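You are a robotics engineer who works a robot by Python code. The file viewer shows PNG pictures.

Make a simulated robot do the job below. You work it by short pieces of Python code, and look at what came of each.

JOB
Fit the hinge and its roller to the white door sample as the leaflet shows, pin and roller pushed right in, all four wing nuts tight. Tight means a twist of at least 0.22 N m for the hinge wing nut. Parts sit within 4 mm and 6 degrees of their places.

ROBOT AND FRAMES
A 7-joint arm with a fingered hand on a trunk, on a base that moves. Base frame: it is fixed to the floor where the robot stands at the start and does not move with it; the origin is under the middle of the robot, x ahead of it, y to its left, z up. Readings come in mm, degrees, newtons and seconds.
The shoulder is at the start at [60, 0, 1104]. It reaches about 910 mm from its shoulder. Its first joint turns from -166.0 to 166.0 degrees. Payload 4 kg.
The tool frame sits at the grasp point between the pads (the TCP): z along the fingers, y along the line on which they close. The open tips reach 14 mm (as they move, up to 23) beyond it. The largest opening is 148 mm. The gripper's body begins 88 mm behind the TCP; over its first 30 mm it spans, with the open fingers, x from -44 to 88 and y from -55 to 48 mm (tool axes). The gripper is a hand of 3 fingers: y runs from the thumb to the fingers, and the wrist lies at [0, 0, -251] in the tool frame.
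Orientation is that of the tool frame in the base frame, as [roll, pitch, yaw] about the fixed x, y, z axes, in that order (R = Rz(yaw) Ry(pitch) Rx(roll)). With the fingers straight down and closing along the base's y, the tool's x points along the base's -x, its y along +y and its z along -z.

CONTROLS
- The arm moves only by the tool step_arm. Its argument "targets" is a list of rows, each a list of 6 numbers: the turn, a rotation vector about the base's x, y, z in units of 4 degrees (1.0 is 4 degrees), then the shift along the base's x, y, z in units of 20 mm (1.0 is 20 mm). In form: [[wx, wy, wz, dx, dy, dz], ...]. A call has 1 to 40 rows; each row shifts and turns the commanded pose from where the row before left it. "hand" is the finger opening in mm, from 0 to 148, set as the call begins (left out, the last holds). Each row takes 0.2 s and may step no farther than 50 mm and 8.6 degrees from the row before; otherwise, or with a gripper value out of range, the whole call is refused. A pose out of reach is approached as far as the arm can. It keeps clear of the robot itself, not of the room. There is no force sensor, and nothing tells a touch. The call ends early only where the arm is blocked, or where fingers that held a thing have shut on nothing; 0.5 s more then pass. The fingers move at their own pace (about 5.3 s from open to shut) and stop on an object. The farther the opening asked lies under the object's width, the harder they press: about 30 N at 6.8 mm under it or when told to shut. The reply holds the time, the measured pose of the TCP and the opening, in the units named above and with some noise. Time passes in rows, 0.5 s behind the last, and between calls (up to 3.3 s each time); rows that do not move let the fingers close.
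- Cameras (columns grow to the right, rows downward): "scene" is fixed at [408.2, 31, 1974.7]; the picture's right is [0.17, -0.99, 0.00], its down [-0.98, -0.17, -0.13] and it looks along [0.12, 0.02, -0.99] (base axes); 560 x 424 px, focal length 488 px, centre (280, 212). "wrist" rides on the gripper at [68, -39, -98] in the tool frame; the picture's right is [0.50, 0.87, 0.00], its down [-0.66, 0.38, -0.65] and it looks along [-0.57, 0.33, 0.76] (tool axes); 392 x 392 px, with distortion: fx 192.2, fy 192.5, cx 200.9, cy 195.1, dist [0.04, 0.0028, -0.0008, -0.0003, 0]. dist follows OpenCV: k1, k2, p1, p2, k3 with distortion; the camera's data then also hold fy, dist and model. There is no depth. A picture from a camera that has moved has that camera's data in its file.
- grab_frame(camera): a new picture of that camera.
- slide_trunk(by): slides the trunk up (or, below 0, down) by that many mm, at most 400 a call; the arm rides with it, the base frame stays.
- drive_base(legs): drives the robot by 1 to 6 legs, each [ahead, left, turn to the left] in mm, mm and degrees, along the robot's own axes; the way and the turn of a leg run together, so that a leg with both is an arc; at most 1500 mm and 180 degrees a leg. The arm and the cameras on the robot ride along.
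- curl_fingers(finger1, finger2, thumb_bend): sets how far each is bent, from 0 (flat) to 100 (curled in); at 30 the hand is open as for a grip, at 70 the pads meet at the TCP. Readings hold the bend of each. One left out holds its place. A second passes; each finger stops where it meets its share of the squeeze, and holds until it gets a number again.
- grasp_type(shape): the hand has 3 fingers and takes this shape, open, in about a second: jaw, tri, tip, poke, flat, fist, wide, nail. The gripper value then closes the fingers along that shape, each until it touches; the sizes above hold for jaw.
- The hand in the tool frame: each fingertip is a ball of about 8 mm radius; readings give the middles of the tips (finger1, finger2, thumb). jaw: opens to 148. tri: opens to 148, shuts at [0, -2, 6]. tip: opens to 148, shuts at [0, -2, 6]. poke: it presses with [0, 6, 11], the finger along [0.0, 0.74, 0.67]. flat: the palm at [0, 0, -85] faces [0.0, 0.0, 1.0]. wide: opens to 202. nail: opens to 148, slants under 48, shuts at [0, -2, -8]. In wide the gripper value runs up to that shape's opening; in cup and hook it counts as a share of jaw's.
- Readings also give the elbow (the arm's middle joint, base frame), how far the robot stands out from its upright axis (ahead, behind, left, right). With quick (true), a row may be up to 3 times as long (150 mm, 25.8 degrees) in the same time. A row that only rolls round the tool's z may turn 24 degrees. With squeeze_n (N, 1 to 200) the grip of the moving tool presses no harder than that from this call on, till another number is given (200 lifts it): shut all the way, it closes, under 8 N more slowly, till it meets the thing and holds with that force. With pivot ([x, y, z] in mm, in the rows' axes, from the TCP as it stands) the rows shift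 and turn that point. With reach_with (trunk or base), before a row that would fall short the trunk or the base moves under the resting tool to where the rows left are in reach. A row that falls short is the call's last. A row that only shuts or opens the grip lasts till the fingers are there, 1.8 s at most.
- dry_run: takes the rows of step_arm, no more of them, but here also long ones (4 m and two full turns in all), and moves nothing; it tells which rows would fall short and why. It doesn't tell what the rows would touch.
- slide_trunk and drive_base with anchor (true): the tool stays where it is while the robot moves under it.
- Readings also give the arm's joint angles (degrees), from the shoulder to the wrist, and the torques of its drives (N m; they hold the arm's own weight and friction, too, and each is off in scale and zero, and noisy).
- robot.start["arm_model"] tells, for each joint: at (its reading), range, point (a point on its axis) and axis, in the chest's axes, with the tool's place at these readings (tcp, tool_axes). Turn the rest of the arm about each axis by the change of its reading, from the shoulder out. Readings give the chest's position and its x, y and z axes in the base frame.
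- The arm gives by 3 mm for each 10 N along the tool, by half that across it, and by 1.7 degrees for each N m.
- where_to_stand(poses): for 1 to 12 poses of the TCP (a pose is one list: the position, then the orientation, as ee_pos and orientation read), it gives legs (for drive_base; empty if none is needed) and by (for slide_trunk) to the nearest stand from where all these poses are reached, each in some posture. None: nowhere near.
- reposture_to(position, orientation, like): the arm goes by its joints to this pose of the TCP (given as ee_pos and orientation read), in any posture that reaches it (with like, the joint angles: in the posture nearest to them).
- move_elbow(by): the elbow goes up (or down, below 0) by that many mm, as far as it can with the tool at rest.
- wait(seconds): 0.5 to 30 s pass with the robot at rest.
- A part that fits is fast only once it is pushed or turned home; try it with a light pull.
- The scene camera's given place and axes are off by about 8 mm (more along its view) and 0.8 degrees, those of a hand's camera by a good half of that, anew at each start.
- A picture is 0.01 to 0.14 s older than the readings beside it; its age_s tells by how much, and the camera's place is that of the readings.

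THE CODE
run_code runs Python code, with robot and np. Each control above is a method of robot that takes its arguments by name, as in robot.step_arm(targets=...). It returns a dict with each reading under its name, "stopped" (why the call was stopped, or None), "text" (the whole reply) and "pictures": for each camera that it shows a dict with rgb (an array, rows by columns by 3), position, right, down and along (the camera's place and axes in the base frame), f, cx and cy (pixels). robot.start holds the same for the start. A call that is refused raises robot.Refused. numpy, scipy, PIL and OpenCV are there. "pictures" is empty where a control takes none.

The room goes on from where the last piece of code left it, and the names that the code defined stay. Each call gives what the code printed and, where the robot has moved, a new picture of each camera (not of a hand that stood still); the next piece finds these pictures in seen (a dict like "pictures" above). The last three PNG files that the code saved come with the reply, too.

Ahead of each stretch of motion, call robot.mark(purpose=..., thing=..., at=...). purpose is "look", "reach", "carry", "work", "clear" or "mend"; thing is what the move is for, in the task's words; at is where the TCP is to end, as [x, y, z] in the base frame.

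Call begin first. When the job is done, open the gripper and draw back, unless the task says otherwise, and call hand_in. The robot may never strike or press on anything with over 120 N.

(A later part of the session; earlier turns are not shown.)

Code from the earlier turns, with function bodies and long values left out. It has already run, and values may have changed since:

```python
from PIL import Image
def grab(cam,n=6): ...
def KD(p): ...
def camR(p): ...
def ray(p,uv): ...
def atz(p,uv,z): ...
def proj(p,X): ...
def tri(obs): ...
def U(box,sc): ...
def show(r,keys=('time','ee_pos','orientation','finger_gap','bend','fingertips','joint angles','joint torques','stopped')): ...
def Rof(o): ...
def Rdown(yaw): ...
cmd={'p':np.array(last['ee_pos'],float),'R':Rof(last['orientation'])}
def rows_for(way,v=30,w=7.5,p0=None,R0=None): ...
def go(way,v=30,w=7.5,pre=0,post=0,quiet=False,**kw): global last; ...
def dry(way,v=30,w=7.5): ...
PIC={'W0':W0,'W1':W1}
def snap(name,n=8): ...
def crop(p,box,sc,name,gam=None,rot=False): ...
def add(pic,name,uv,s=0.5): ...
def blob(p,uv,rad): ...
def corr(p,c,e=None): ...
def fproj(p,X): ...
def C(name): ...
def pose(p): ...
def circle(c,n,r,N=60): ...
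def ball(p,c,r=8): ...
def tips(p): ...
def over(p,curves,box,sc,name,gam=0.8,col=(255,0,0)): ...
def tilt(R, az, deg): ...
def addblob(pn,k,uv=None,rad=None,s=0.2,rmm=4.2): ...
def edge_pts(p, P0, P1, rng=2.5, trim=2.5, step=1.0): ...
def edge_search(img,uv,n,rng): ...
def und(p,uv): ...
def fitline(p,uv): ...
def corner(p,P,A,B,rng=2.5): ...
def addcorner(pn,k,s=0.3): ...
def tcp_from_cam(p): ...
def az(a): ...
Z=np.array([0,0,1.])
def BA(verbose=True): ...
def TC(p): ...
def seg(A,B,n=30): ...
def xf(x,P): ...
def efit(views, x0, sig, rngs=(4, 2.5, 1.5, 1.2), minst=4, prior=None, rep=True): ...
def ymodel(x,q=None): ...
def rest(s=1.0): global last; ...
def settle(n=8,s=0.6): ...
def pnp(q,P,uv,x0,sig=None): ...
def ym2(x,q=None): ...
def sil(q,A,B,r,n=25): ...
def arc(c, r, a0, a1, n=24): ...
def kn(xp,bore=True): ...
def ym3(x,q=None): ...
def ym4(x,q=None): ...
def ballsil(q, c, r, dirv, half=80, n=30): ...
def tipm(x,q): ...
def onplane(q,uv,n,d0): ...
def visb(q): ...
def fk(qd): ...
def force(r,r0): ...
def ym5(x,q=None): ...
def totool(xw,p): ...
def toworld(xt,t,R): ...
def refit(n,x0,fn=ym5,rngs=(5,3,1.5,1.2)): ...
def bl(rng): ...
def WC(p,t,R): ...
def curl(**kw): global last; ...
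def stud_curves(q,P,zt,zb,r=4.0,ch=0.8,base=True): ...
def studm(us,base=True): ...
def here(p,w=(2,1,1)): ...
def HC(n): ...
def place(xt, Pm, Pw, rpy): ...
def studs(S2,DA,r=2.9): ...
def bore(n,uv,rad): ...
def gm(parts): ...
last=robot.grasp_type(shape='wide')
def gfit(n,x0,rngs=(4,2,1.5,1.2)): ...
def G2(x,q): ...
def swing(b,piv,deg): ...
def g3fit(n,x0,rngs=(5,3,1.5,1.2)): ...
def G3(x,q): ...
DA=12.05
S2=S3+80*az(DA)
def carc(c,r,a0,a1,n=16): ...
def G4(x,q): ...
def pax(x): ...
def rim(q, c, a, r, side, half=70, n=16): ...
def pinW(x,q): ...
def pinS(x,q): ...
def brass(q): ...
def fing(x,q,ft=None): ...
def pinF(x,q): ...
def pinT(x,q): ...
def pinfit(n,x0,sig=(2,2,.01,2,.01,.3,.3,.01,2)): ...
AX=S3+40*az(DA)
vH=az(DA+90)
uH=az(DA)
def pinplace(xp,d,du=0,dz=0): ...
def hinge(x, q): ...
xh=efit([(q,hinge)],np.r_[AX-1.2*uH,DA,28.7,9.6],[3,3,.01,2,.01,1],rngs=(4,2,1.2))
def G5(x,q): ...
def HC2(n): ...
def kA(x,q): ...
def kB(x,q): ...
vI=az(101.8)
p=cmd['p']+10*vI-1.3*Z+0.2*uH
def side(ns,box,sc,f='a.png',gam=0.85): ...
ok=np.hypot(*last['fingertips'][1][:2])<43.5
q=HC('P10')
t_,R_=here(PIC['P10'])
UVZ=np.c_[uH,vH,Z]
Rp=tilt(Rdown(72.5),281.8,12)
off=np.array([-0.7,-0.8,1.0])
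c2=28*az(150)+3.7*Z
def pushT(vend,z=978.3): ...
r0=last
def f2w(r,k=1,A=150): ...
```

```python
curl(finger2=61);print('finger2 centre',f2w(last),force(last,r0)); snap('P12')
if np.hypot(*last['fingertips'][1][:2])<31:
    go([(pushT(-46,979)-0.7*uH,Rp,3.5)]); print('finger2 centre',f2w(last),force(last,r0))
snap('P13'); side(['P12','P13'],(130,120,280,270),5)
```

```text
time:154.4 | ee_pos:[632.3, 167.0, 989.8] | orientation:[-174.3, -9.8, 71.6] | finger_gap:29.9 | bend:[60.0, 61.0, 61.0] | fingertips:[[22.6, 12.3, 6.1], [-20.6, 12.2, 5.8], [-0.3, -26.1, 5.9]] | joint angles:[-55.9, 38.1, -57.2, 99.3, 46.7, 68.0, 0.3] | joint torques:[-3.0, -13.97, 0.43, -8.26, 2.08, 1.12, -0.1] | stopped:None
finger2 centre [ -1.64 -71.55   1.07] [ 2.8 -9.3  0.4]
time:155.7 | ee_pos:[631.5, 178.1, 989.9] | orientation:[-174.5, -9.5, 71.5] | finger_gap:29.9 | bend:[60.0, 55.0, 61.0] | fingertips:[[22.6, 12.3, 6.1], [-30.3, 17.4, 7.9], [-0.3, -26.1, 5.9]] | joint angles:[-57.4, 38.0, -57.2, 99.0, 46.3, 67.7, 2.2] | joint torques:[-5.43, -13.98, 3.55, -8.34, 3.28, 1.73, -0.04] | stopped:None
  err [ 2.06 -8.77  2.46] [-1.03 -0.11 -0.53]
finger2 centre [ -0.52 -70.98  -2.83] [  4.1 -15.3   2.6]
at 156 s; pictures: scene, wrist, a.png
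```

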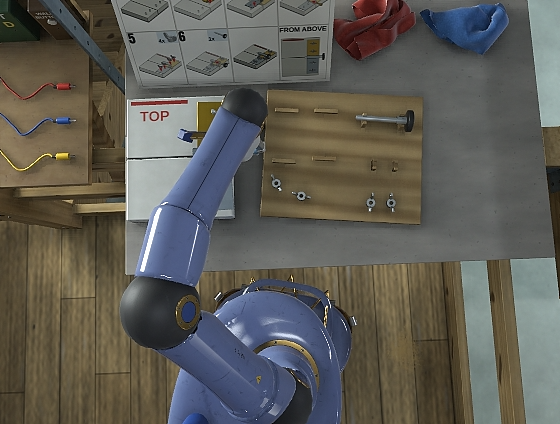

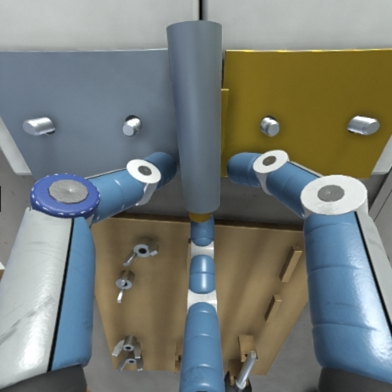

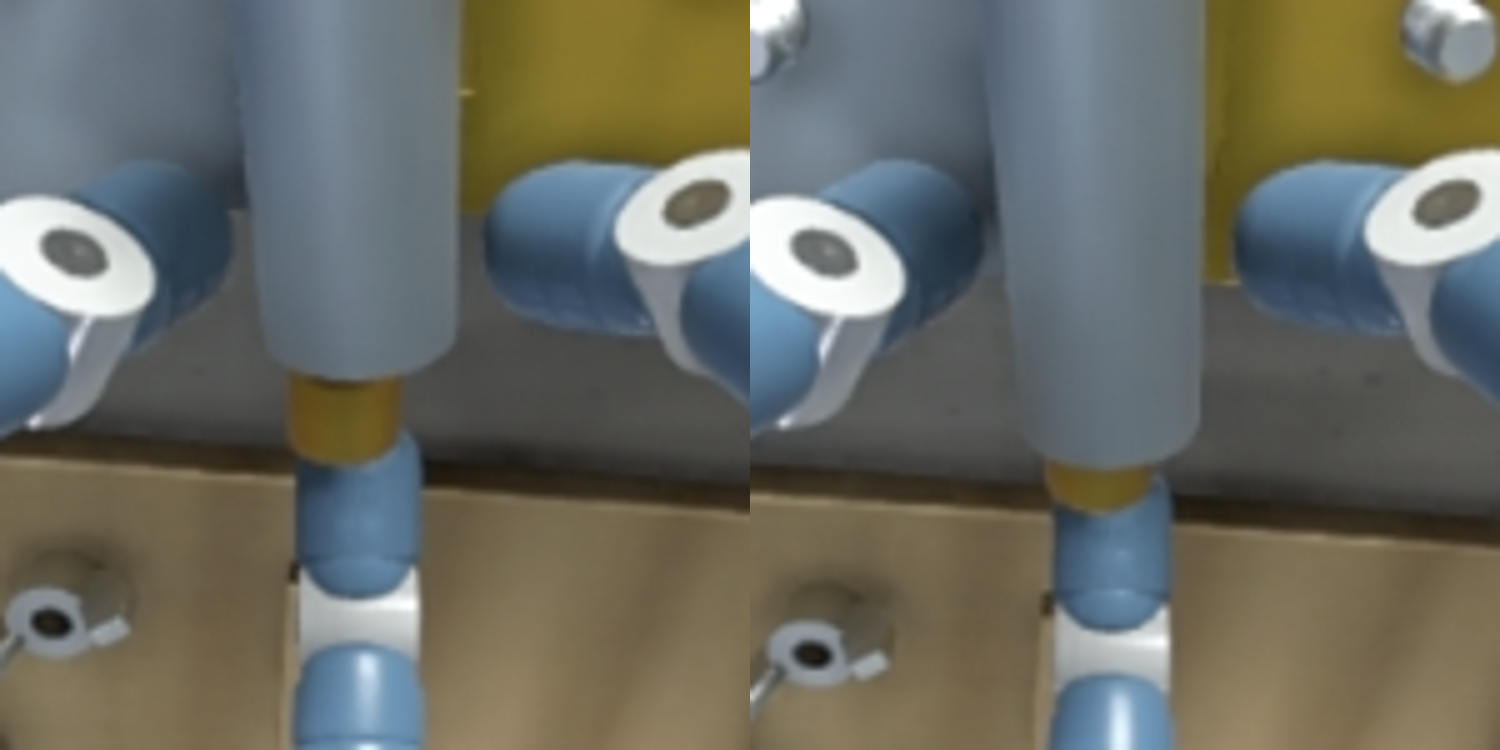

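```python
def stf(x,q): return [xf(np.r_[x[:3]+AX,x[3:6]],circle(uH*u_+4.7*Z,Z,2.9,24)) for u_ in (-92,-40,40,92)]
for n,f in (('P11','a.png'),('P13','b.png')):
    q=HC2(n)
    xh2=efit([(q,lambda x,q:hinge(x,q)+[rim(q,x[:3]+x[4]*Z+35*az(x[3]+90),az(x[3]+90),x[5],1,70,20)])],xh,[3,3,3,2,.01,1],rngs=(4,2,1.2));print(n,'tube',(xh2[:3]-AX)@UVZ)
    def head(x,q):
        c=AX+UVZ@x[:3];return sil(q,c+1*vH,c+4*vH,7.5,6)+[rim(q,c+.5*vH,vH,7.5,1,70)]
    xhd=efit([(brass(q),head)],[-2,-72 if n=='P11' else -64,-1.5],[5,5,.01],rngs=(4,2,1.2))
    over(q,studs(S2,DA)+hinge(xh2,q)+head(xhd,q),(0,0,392,260),4,f)
```

```text
fit [624.39 211.78 981.58  12.09  28.7    9.48] sd [0.02 0.02 0.09 0.05 0.01 0.02] px [(np.float64(0.16), 115, 120)]
P11 tube [-0.31 -1.33  1.28]
fit [ -1.8  -70.47  -1.5 ] sd [0.16 0.14 0.01] px [(np.float64(0.42), 28, 28)]
fit [624.34 212.2  978.54  14.48  28.7    9.86] sd [0.03 0.09 0.17 0.06 0.01 0.03] px [(np.float64(0.18), 99, 120)]
P13 tube [-0.27 -0.92 -1.76]
fit [ -0.5  -65.07  -1.5 ] sd [0.15 0.15 0.01] px [(np.float64(0.35), 28, 28)]
at 156 s; pictures: a.png, b.png
```

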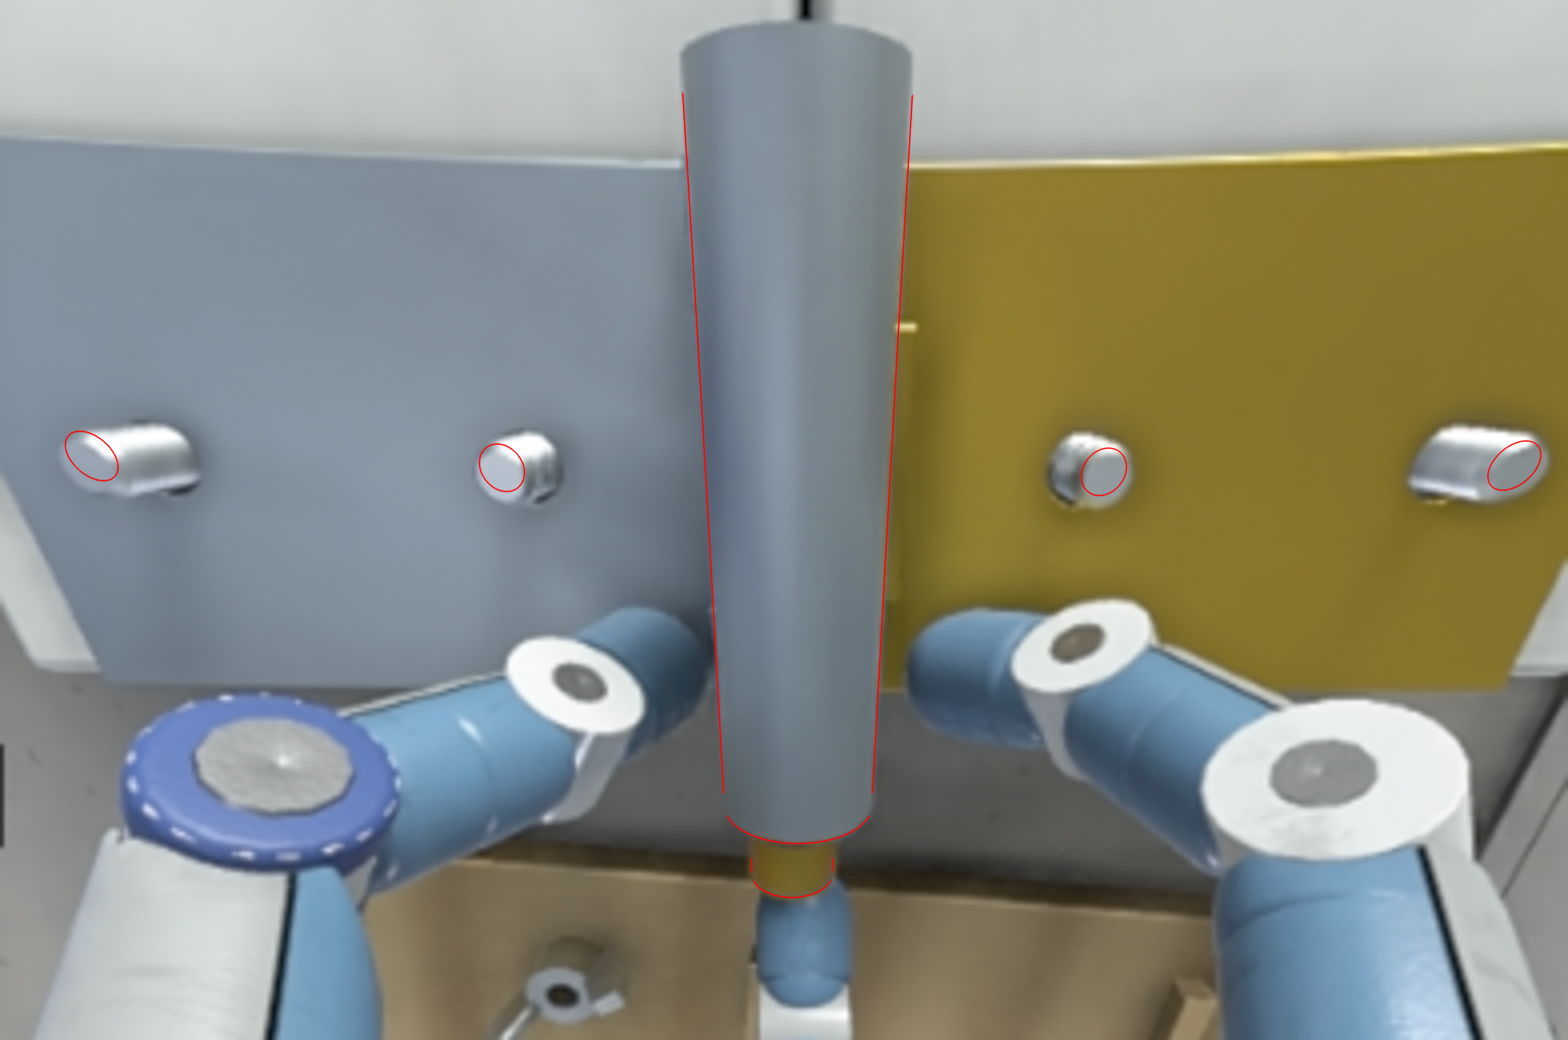

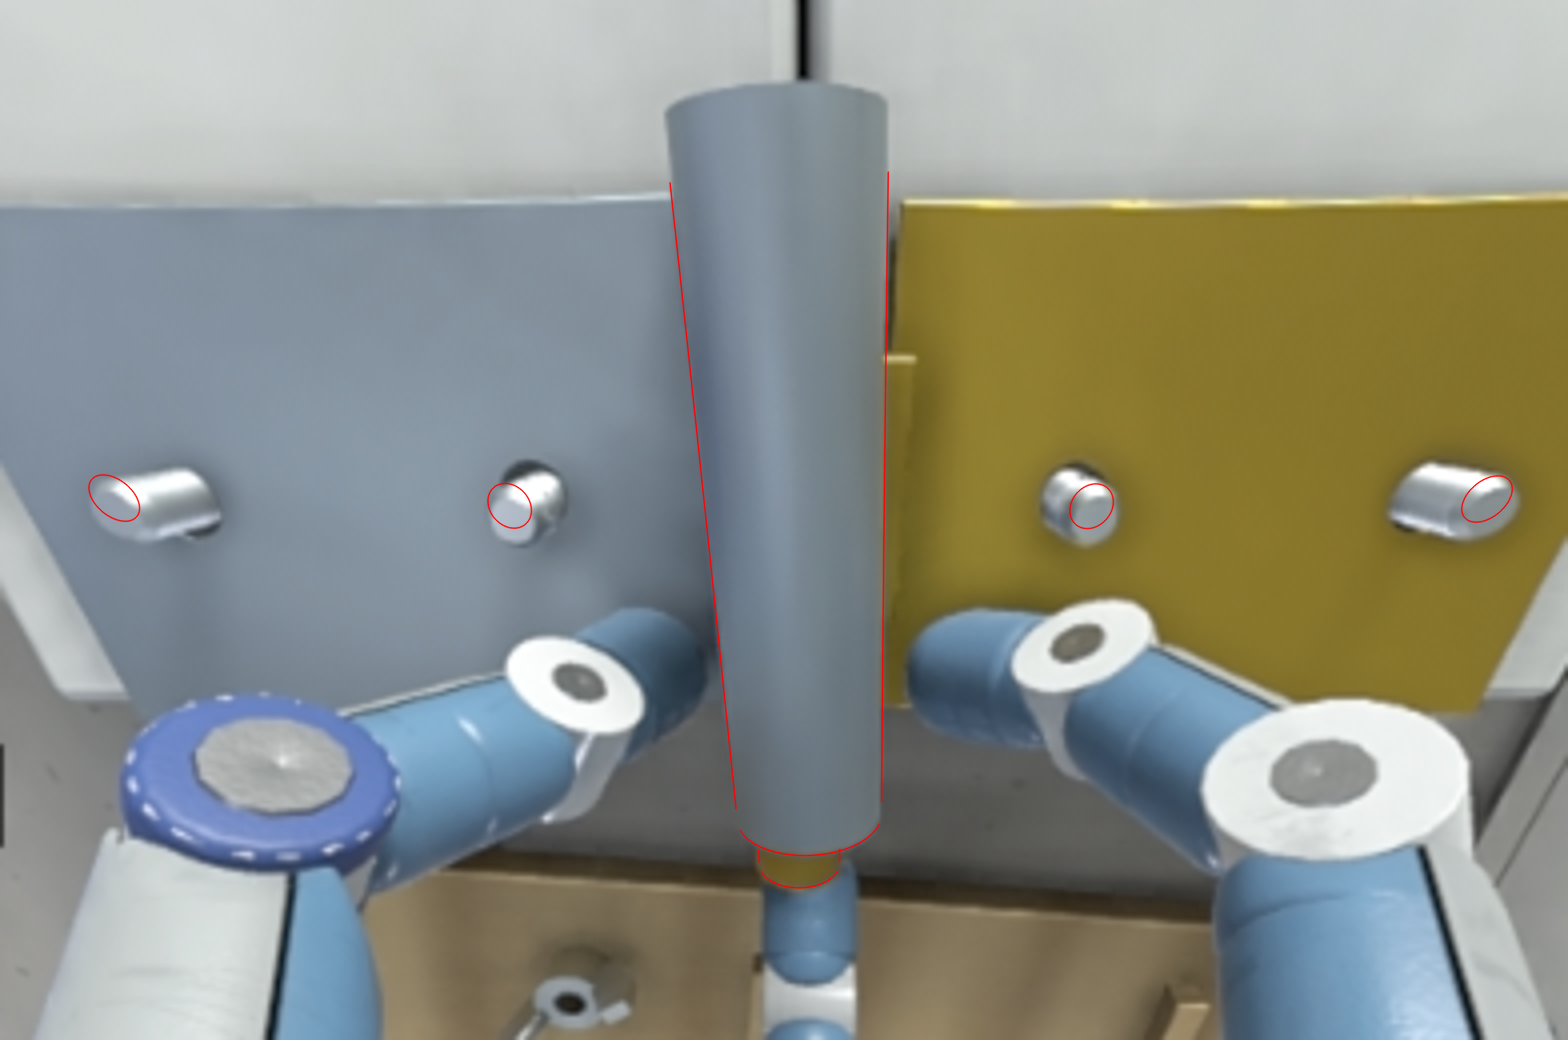

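```python
def W(u,v,z): return AX*[1,1,0]+u*uH+v*vH+z*Z
off=np.array([-0.4,-0.9,1.2])
robot.mark(purpose='mend',thing='hinge pin',at=list(map(float,W(1.5,-68.5,980.3))))
go([(W(0,-52,988)-off,None,9),(W(1.5,-68.5,980.3)-off,None,7)],squeeze_n=14); r0=last; snap('P14')
curl(finger1=73,thumb_bend=67.3); settle(2,0.5); snap('P15'); print(force(last,r0))
side(['P14','P15'],(130,100,280,250),5)
```

```text
time:157.4 | ee_pos:[641.4, 145.7, 979.8] | orientation:[-174.0, -10.0, 71.7] | finger_gap:29.9 | bend:[60.0, 67.0, 61.0] | fingertips:[[22.6, 12.3, 6.1], [-14.3, 8.1, 2.9], [-0.3, -26.1, 5.9]] | joint angles:[-51.7, 38.6, -55.6, 99.5, 46.9, 67.5, -3.1] | joint torques:[0.45, -13.52, -4.04, -6.31, 0.19, 0.05, -0.11] | stopped:None
  err [ 0.81 -1.67  0.7 ] [-0.41  0.2  -0.25]
time:158.6 | ee_pos:[638.4, 146.2, 980.8] | orientation:[-174.0, -10.0, 71.8] | finger_gap:11.9 | bend:[65.0, 67.0, 67.0] | fingertips:[[14.1, 9.6, 7.4], [-14.3, 8.1, 2.9], [-0.2, -13.3, 5.8]] | joint angles:[-51.9, 38.5, -55.6, 99.5, 46.8, 67.6, -3.0] | joint torques:[0.84, -13.65, -4.94, -7.13, 0.23, -0.67, -0.09] | stopped:None
time:159.1 | ee_pos:[638.5, 146.3, 980.6] | finger_gap:12.0 | bend:[65.0, 67.0, 66.0] | fingertips:[[13.1, 10.6, 6.7], [-14.3, 8.1, 2.9], [0.6, -13.3, 3.7]]
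time:159.6 | ee_pos:[638.5, 146.2, 980.5] | finger_gap:12.0 | bend:[65.0, 67.0, 66.0] | fingertips:[[13.1, 10.6, 6.7], [-14.3, 8.1, 2.9], [0.6, -13.3, 3.7]]
[-2.3  0.9 -0.3]
at 160 s; pictures: scene, wrist, a.png
```

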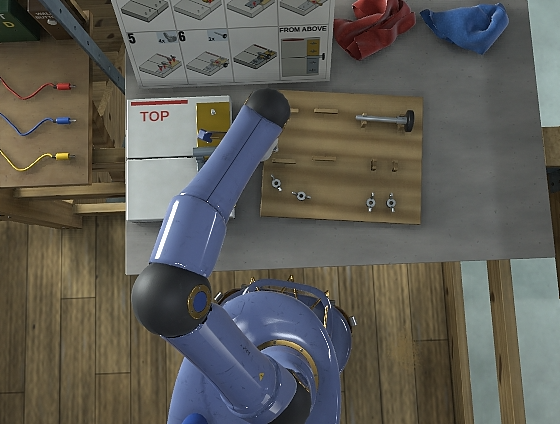

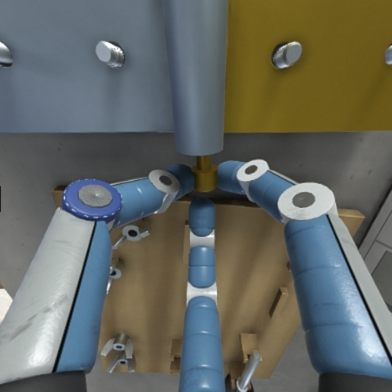

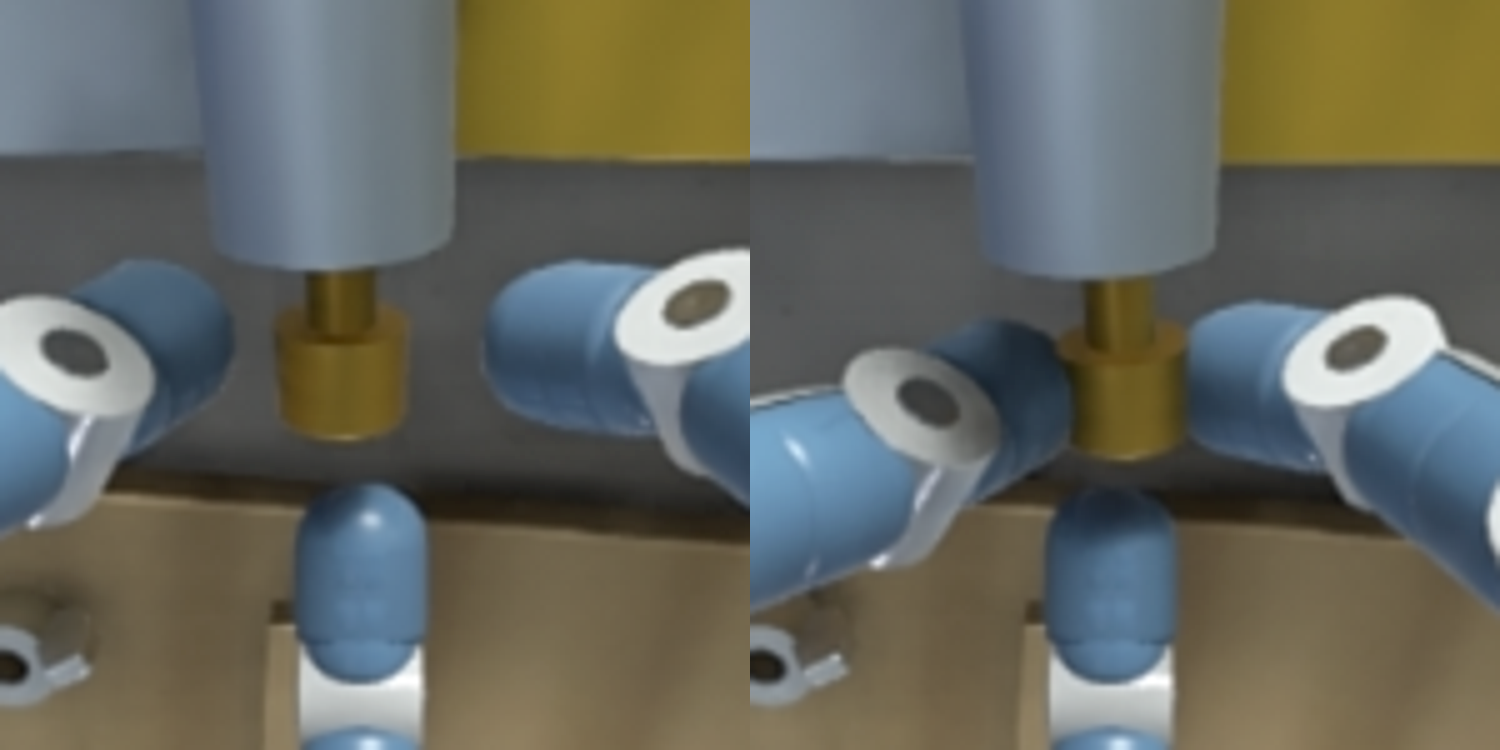

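```python
def onstuds(n,us=(-40,40)):
    q=HC2(n)
    fn=lambda x,q_:[circle(AX+uH*u_+4.7*Z+x[:3],Z,2.9,24) for u_ in us]+[k for u_ in us for k in sil(q_,AX+uH*u_-7*Z+x[:3],AX+uH*u_+2*Z+x[:3],4,8)]
    x=efit([(q,fn)],[0,0,0],[2,2,1],rngs=(2.5,1.5,1.2),rep=False);q['position']=q['position']-x;return q
def state(n,v0,f):
    q=onstuds(n)
    xt_=efit([(q,hinge)],np.r_[AX,13,28.7,9.65],[3,3,.01,3,.01,.3],rngs=(5,2,1.2),rep=False)
    edge=lambda x,q_,s:[seg(W(s*22,x[0],970.7),W(s*100,x[1],970.7),40)]
    xe=[efit([(q,lambda x,q_:edge(x,q_,s))],[-35.5,-35.5],[3,3],rngs=(4,2,1.2),rep=False) for s in (-1,1)]
    def head(x,q):
        c=AX+UVZ@x[:3];return sil(q,c+15*vH,c+19*vH,4,8)+[rim(q,c+.5*vH,vH,7.5,1,60)]
    xhd=efit([(brass(q),head)],[0,v0,-1.5],[5,5,.01],rngs=(4,2,1.2),rep=False)
    print(n,'tube u,v',((xt_[:3]-AX)@UVZ)[:2],'az',round(xt_[3]-DA,2),'edges',xe,'grey/yellow az',np.degrees((xe[0][0]-xe[0][1])/78).round(2),np.degrees((xe[1][1]-xe[1][0])/78).round(2),'head',xhd)
    over(q,studs(S2,DA)+hinge(xt_,q)+head(xhd,q)+edge(xe[0],q,-1)+edge(xe[1],q,1),(0,0,392,230),4,f)
state('P14',-65,'a.png');state('P15',-67,'b.png')
```

```text
P14 tube u,v [0.23 1.6 ] az 2.1 edges [array([-34.07, -36.82]), array([-34.62, -35.99])] grey/yellow az 2.02 -1.0 head [  1.52 -64.2   -1.5 ]
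P15 tube u,v [-0.24  1.89] az 1.92 edges [array([-33.99, -36.34]), array([-34.37, -33.76])] grey/yellow az 1.72 0.45 head [  2.62 -66.14  -1.5 ]
at 160 s; pictures: a.png, b.png
```

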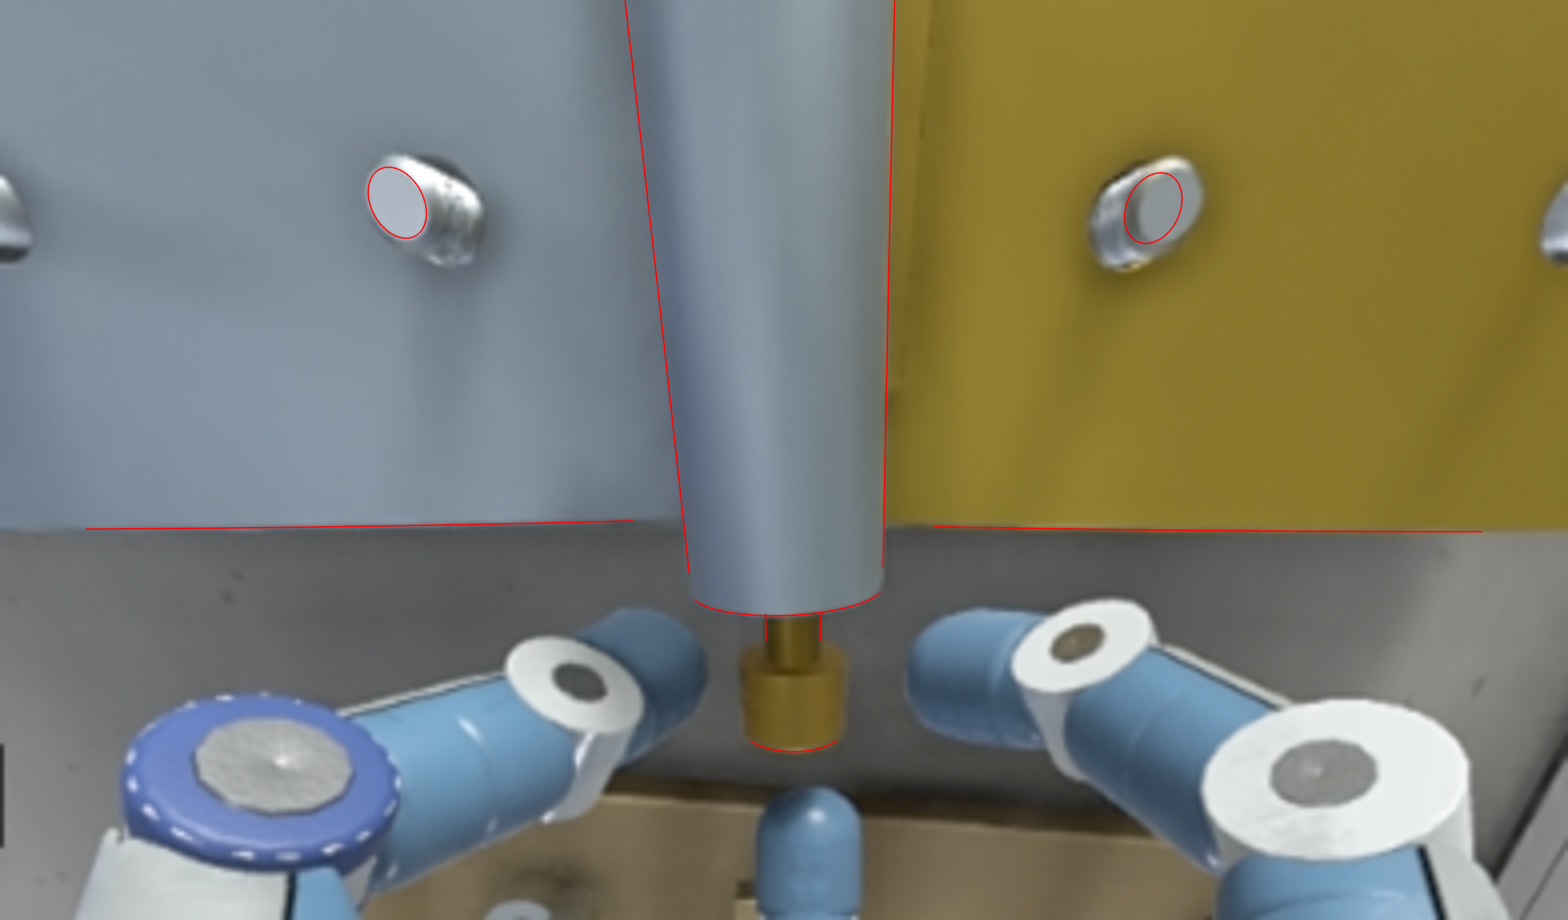

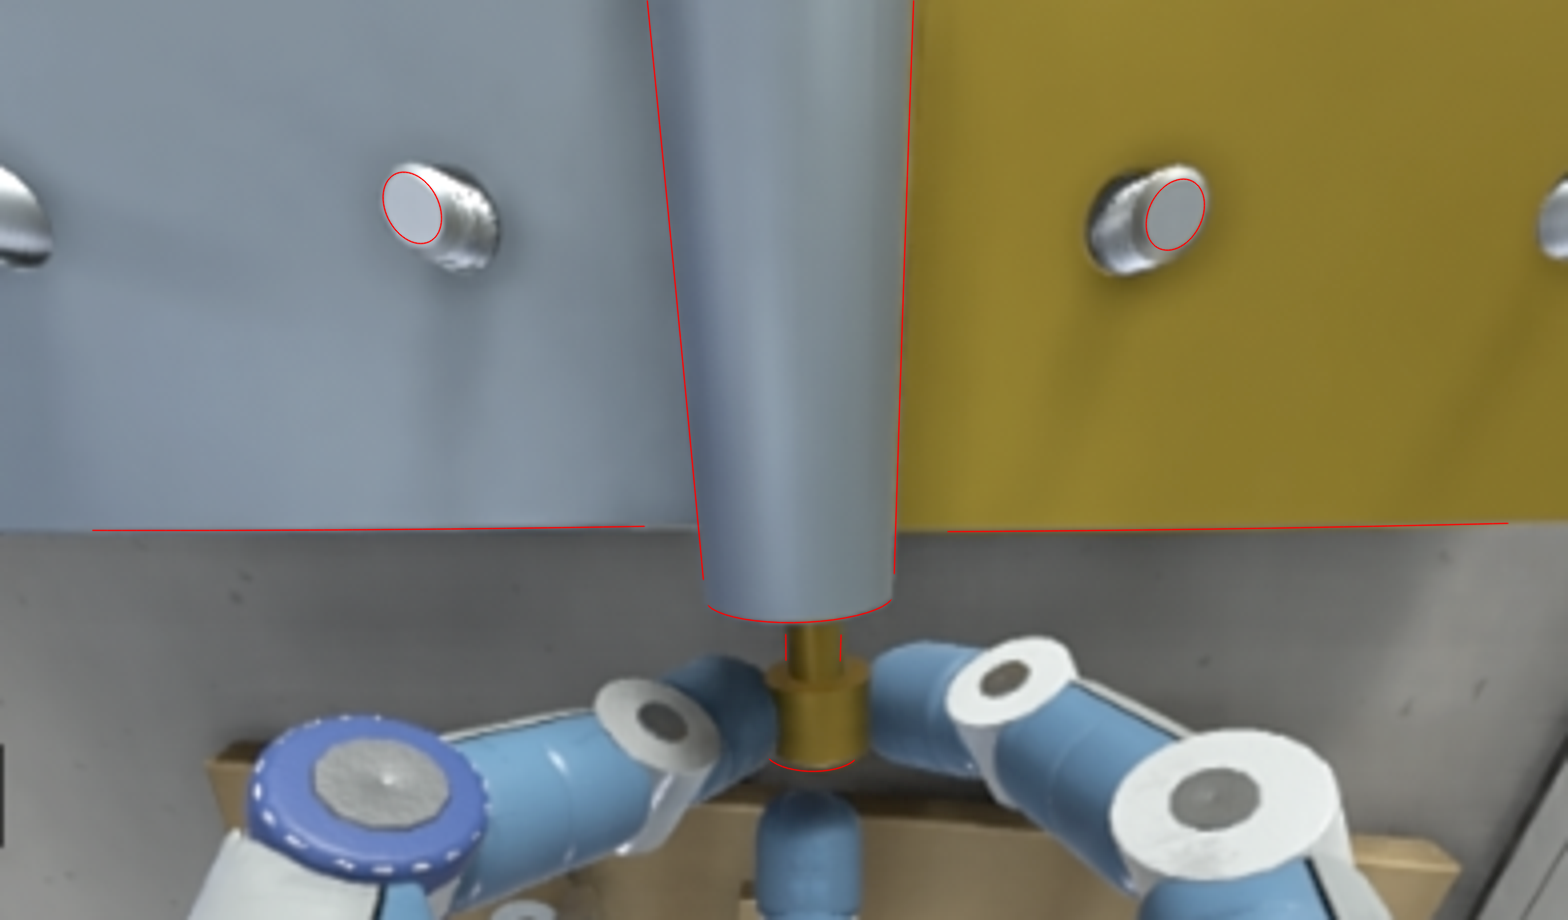

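```python
robot.mark(purpose='work',thing='hinge pin',at=list(map(float,cmd['p']+12*vH)))
go([(cmd['p']-1.6*uH+1*vH,None,2),(cmd['p']-2.2*uH+11*vH,None,2)]); snap('P16'); print(force(last,r0),(np.array(last['ee_pos'])-AX)@UVZ)
side(['P15','P16'],(130,100,280,250),5)
```

```text
time:161.3 | ee_pos:[636.7, 155.0, 980.1] | orientation:[-174.0, -10.0, 71.7] | finger_gap:11.9 | bend:[65.0, 67.0, 66.0] | fingertips:[[12.9, 11.2, 7.7], [-14.3, 8.1, 2.9], [0.4, -12.1, 3.1]] | joint angles:[-53.8, 38.9, -56.7, 100.0, 47.7, 67.6, -2.5] | joint torques:[-0.19, -13.59, -3.38, -8.35, 1.0, -0.25, -0.06] | stopped:None
  err [ 0.56 -2.67  1.  ] [-0.41  0.2  -0.25]
[-2.4 -2.8 -0.8] [ -0.13 -59.43  -0.2 ]
at 161 s; pictures: scene, wrist, a.png
```

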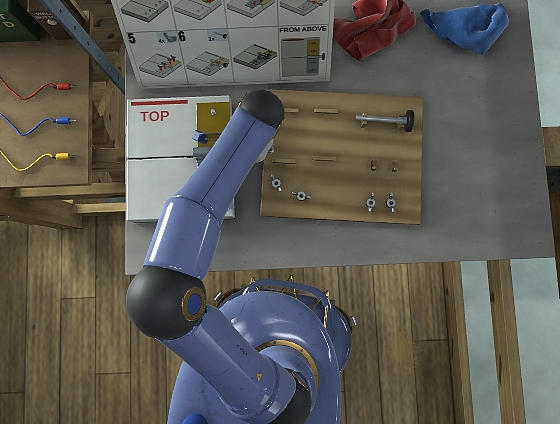

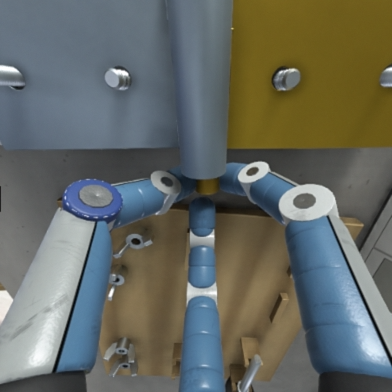

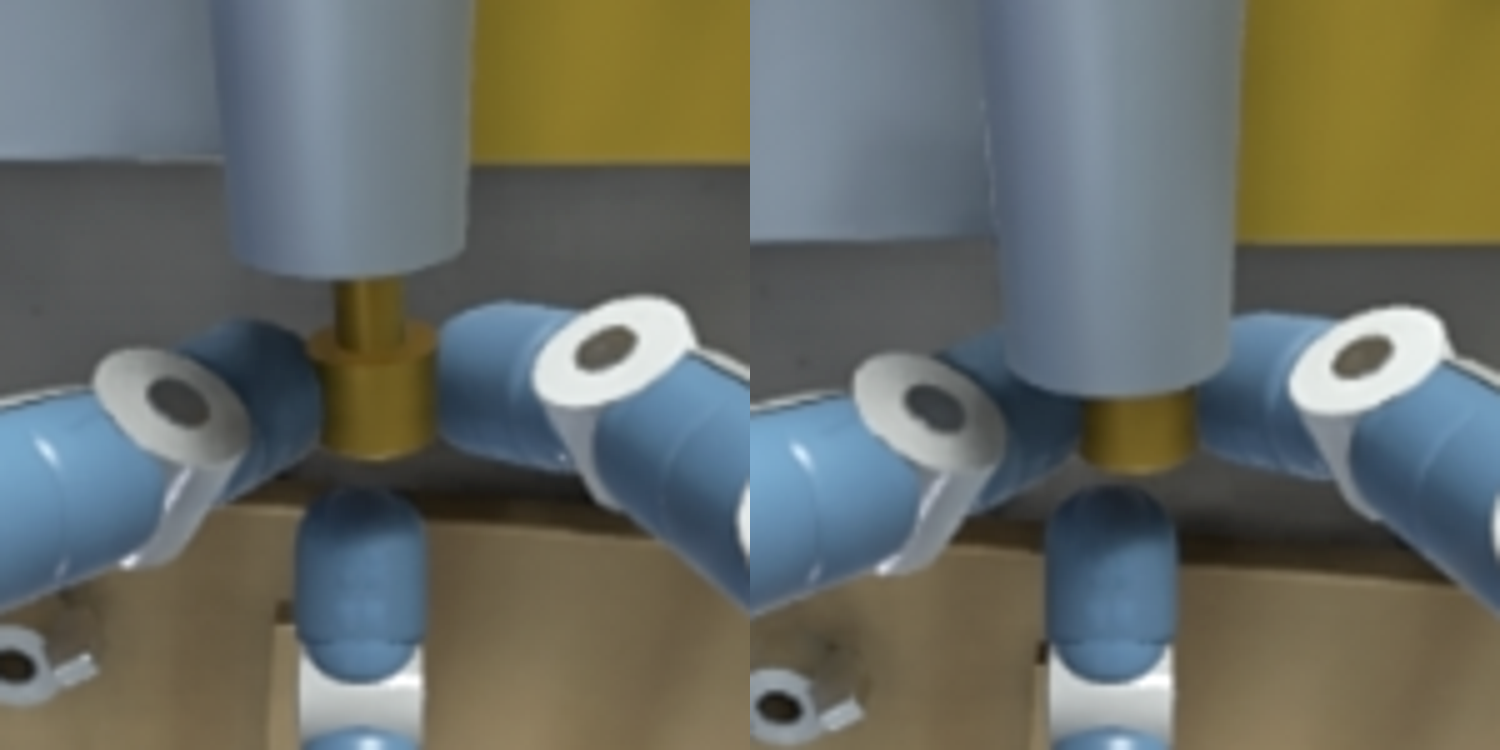

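```python
curl(finger1=61,thumb_bend=61,finger2=61)
off=np.array([-0.4,-0.9,1.2])
go([(pushT(-66,979)+1*uH,None,7),(pushT(-42,979)+0.8*uH,None,4)],squeeze_n=40); print('finger2 centre',f2w(last),force(last,r0)); snap('P17')
side(['P17'],(60,0,340,270),4)
```

```text
time:162.4 | ee_pos:[636.9, 156.3, 980.1] | orientation:[-174.0, -10.0, 71.7] | finger_gap:27.0 | bend:[61.0, 61.0, 60.0] | fingertips:[[20.2, 12.8, 5.7], [-20.7, 12.4, 6.1], [0.2, -23.5, 4.7]] | joint angles:[-53.8, 39.0, -56.6, 99.8, 47.7, 67.6, -2.4] | joint torques:[0.34, -13.42, -3.94, -6.31, 0.1, 0.1, -0.06] | stopped:None
time:164.7 | ee_pos:[630.3, 188.0, 988.7] | orientation:[-174.2, -10.0, 71.7] | finger_gap:27.0 | bend:[61.0, 59.0, 61.0] | fingertips:[[21.3, 12.0, 5.6], [-24.2, 14.4, 5.6], [-0.1, -23.9, 5.5]] | joint angles:[-57.7, 38.2, -56.5, 98.7, 46.9, 67.7, 2.7] | joint torques:[-0.98, -13.15, -2.04, -6.83, 0.92, 0.43, -0.07] | stopped:None
  err [ 0.53 -3.2   1.46] [-0.47  0.01 -0.28]
finger2 centre [  0.96 -54.73  -0.77] [ 0.7 -3.7  1.2]
at 165 s; pictures: scene, wrist, a.png
```

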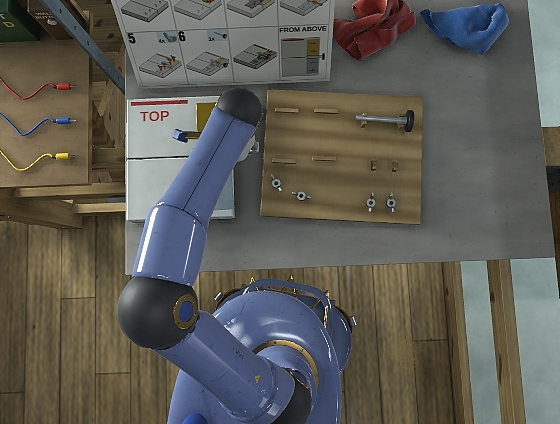

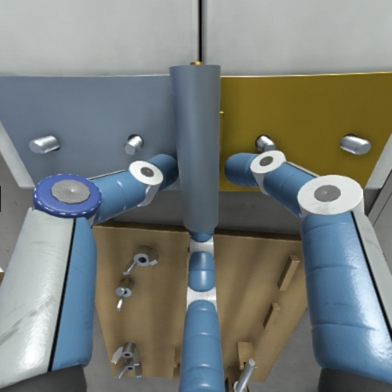

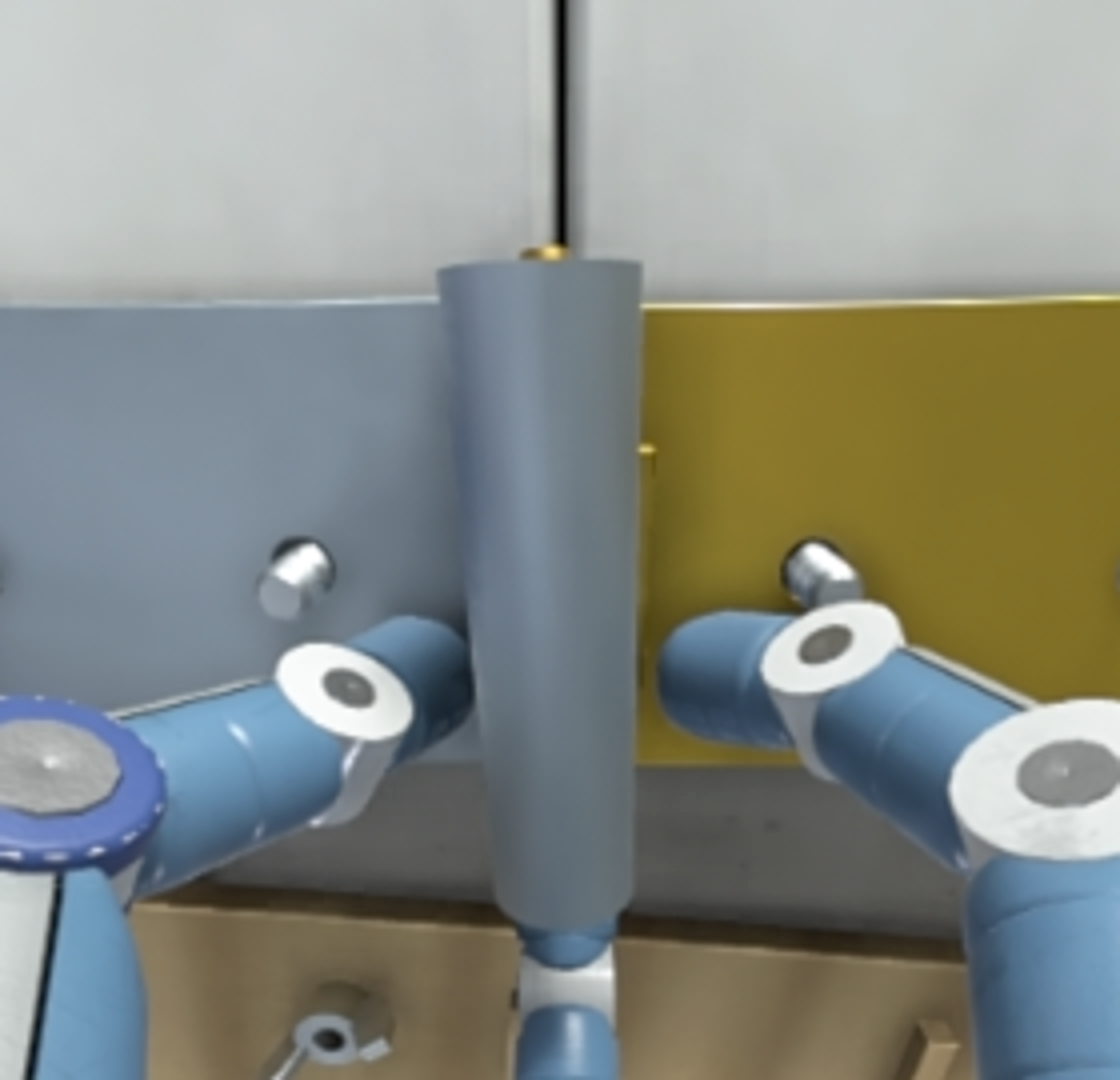

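```python
go([(cmd['p']+12*vH+1*Z,None,4)]); print('finger2 centre',f2w(last),force(last,r0)); snap('P18')
side(['P17','P18'],(140,40,260,170),6)
for n in ('P17','P18'):
    q=onstuds(n,(-92,-40,92))
    x=efit([(brass(q),lambda x,q:[rim(q,W(x[0],x[1],979),vH,3,1,60,12)])],[-1,40],[1,4],rngs=(3,1.5))
    x=efit([(q,lambda x,q:[seg(W(-22,x[0],970.7),W(-100,x[1],970.7),40)])],[36,35],[3,3],rngs=(3,1.5))
```

```text
time:165.9 | ee_pos:[630.0, 194.2, 991.3] | orientation:[-174.3, -9.6, 71.5] | finger_gap:27.0 | bend:[61.0, 57.0, 61.0] | fingertips:[[21.3, 12.0, 5.6], [-28.0, 15.7, 7.6], [-0.1, -23.9, 5.5]] | joint angles:[-58.7, 38.1, -56.6, 98.3, 46.3, 67.6, 4.3] | joint torques:[-4.98, -13.97, 2.94, -9.27, 3.23, 1.29, -0.08] | stopped:None
  err [ 2.73 -8.73  3.06] [-0.88  0.04 -0.5 ]
finger2 centre [  1.05 -52.15  -0.7 ] [  1.7 -14.4   1.1]
fit [-0.53 40.07] sd [0.91 0.08] px [(np.float64(0.37), 12, 12)]
fit [35.77 33.27] sd [0.05 0.05] px [(np.float64(0.14), 40, 40)]
fit [-0.92 41.51] sd [0.97 0.11] px [(np.float64(0.31), 8, 12)]
fit [36.05 33.18] sd [0.05 0.05] px [(np.float64(0.1), 40, 40)]
at 166 s; pictures: scene, wrist, a.png
```

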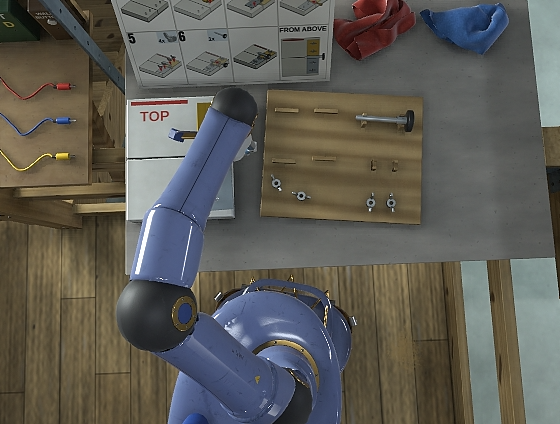

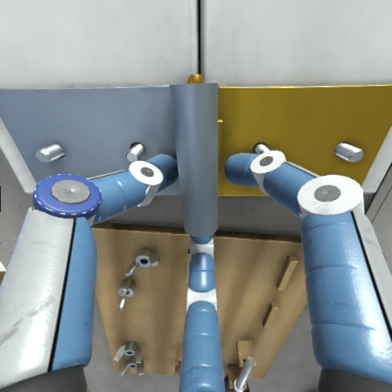

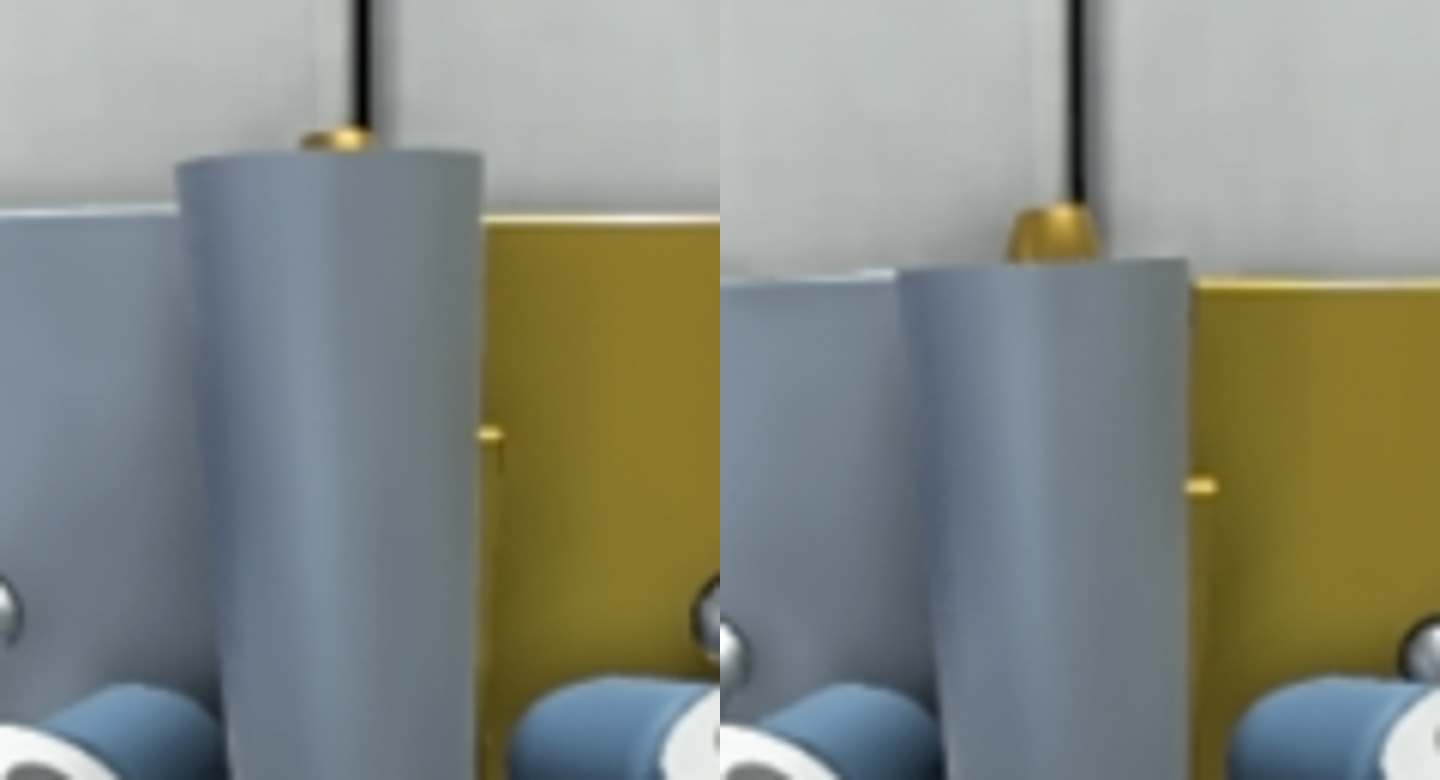

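```python
crop(PIC['P3'],(0,70,130,210),10,'a.png',0.8);crop(PIC['P6'],(0,60,130,200),10,'b.png',0.8);crop(PIC['P18'],(100,230,180,320),14,'c.png',0.7)
```

```text
at 166 s; pictures: a.png, b.png, c.png
```

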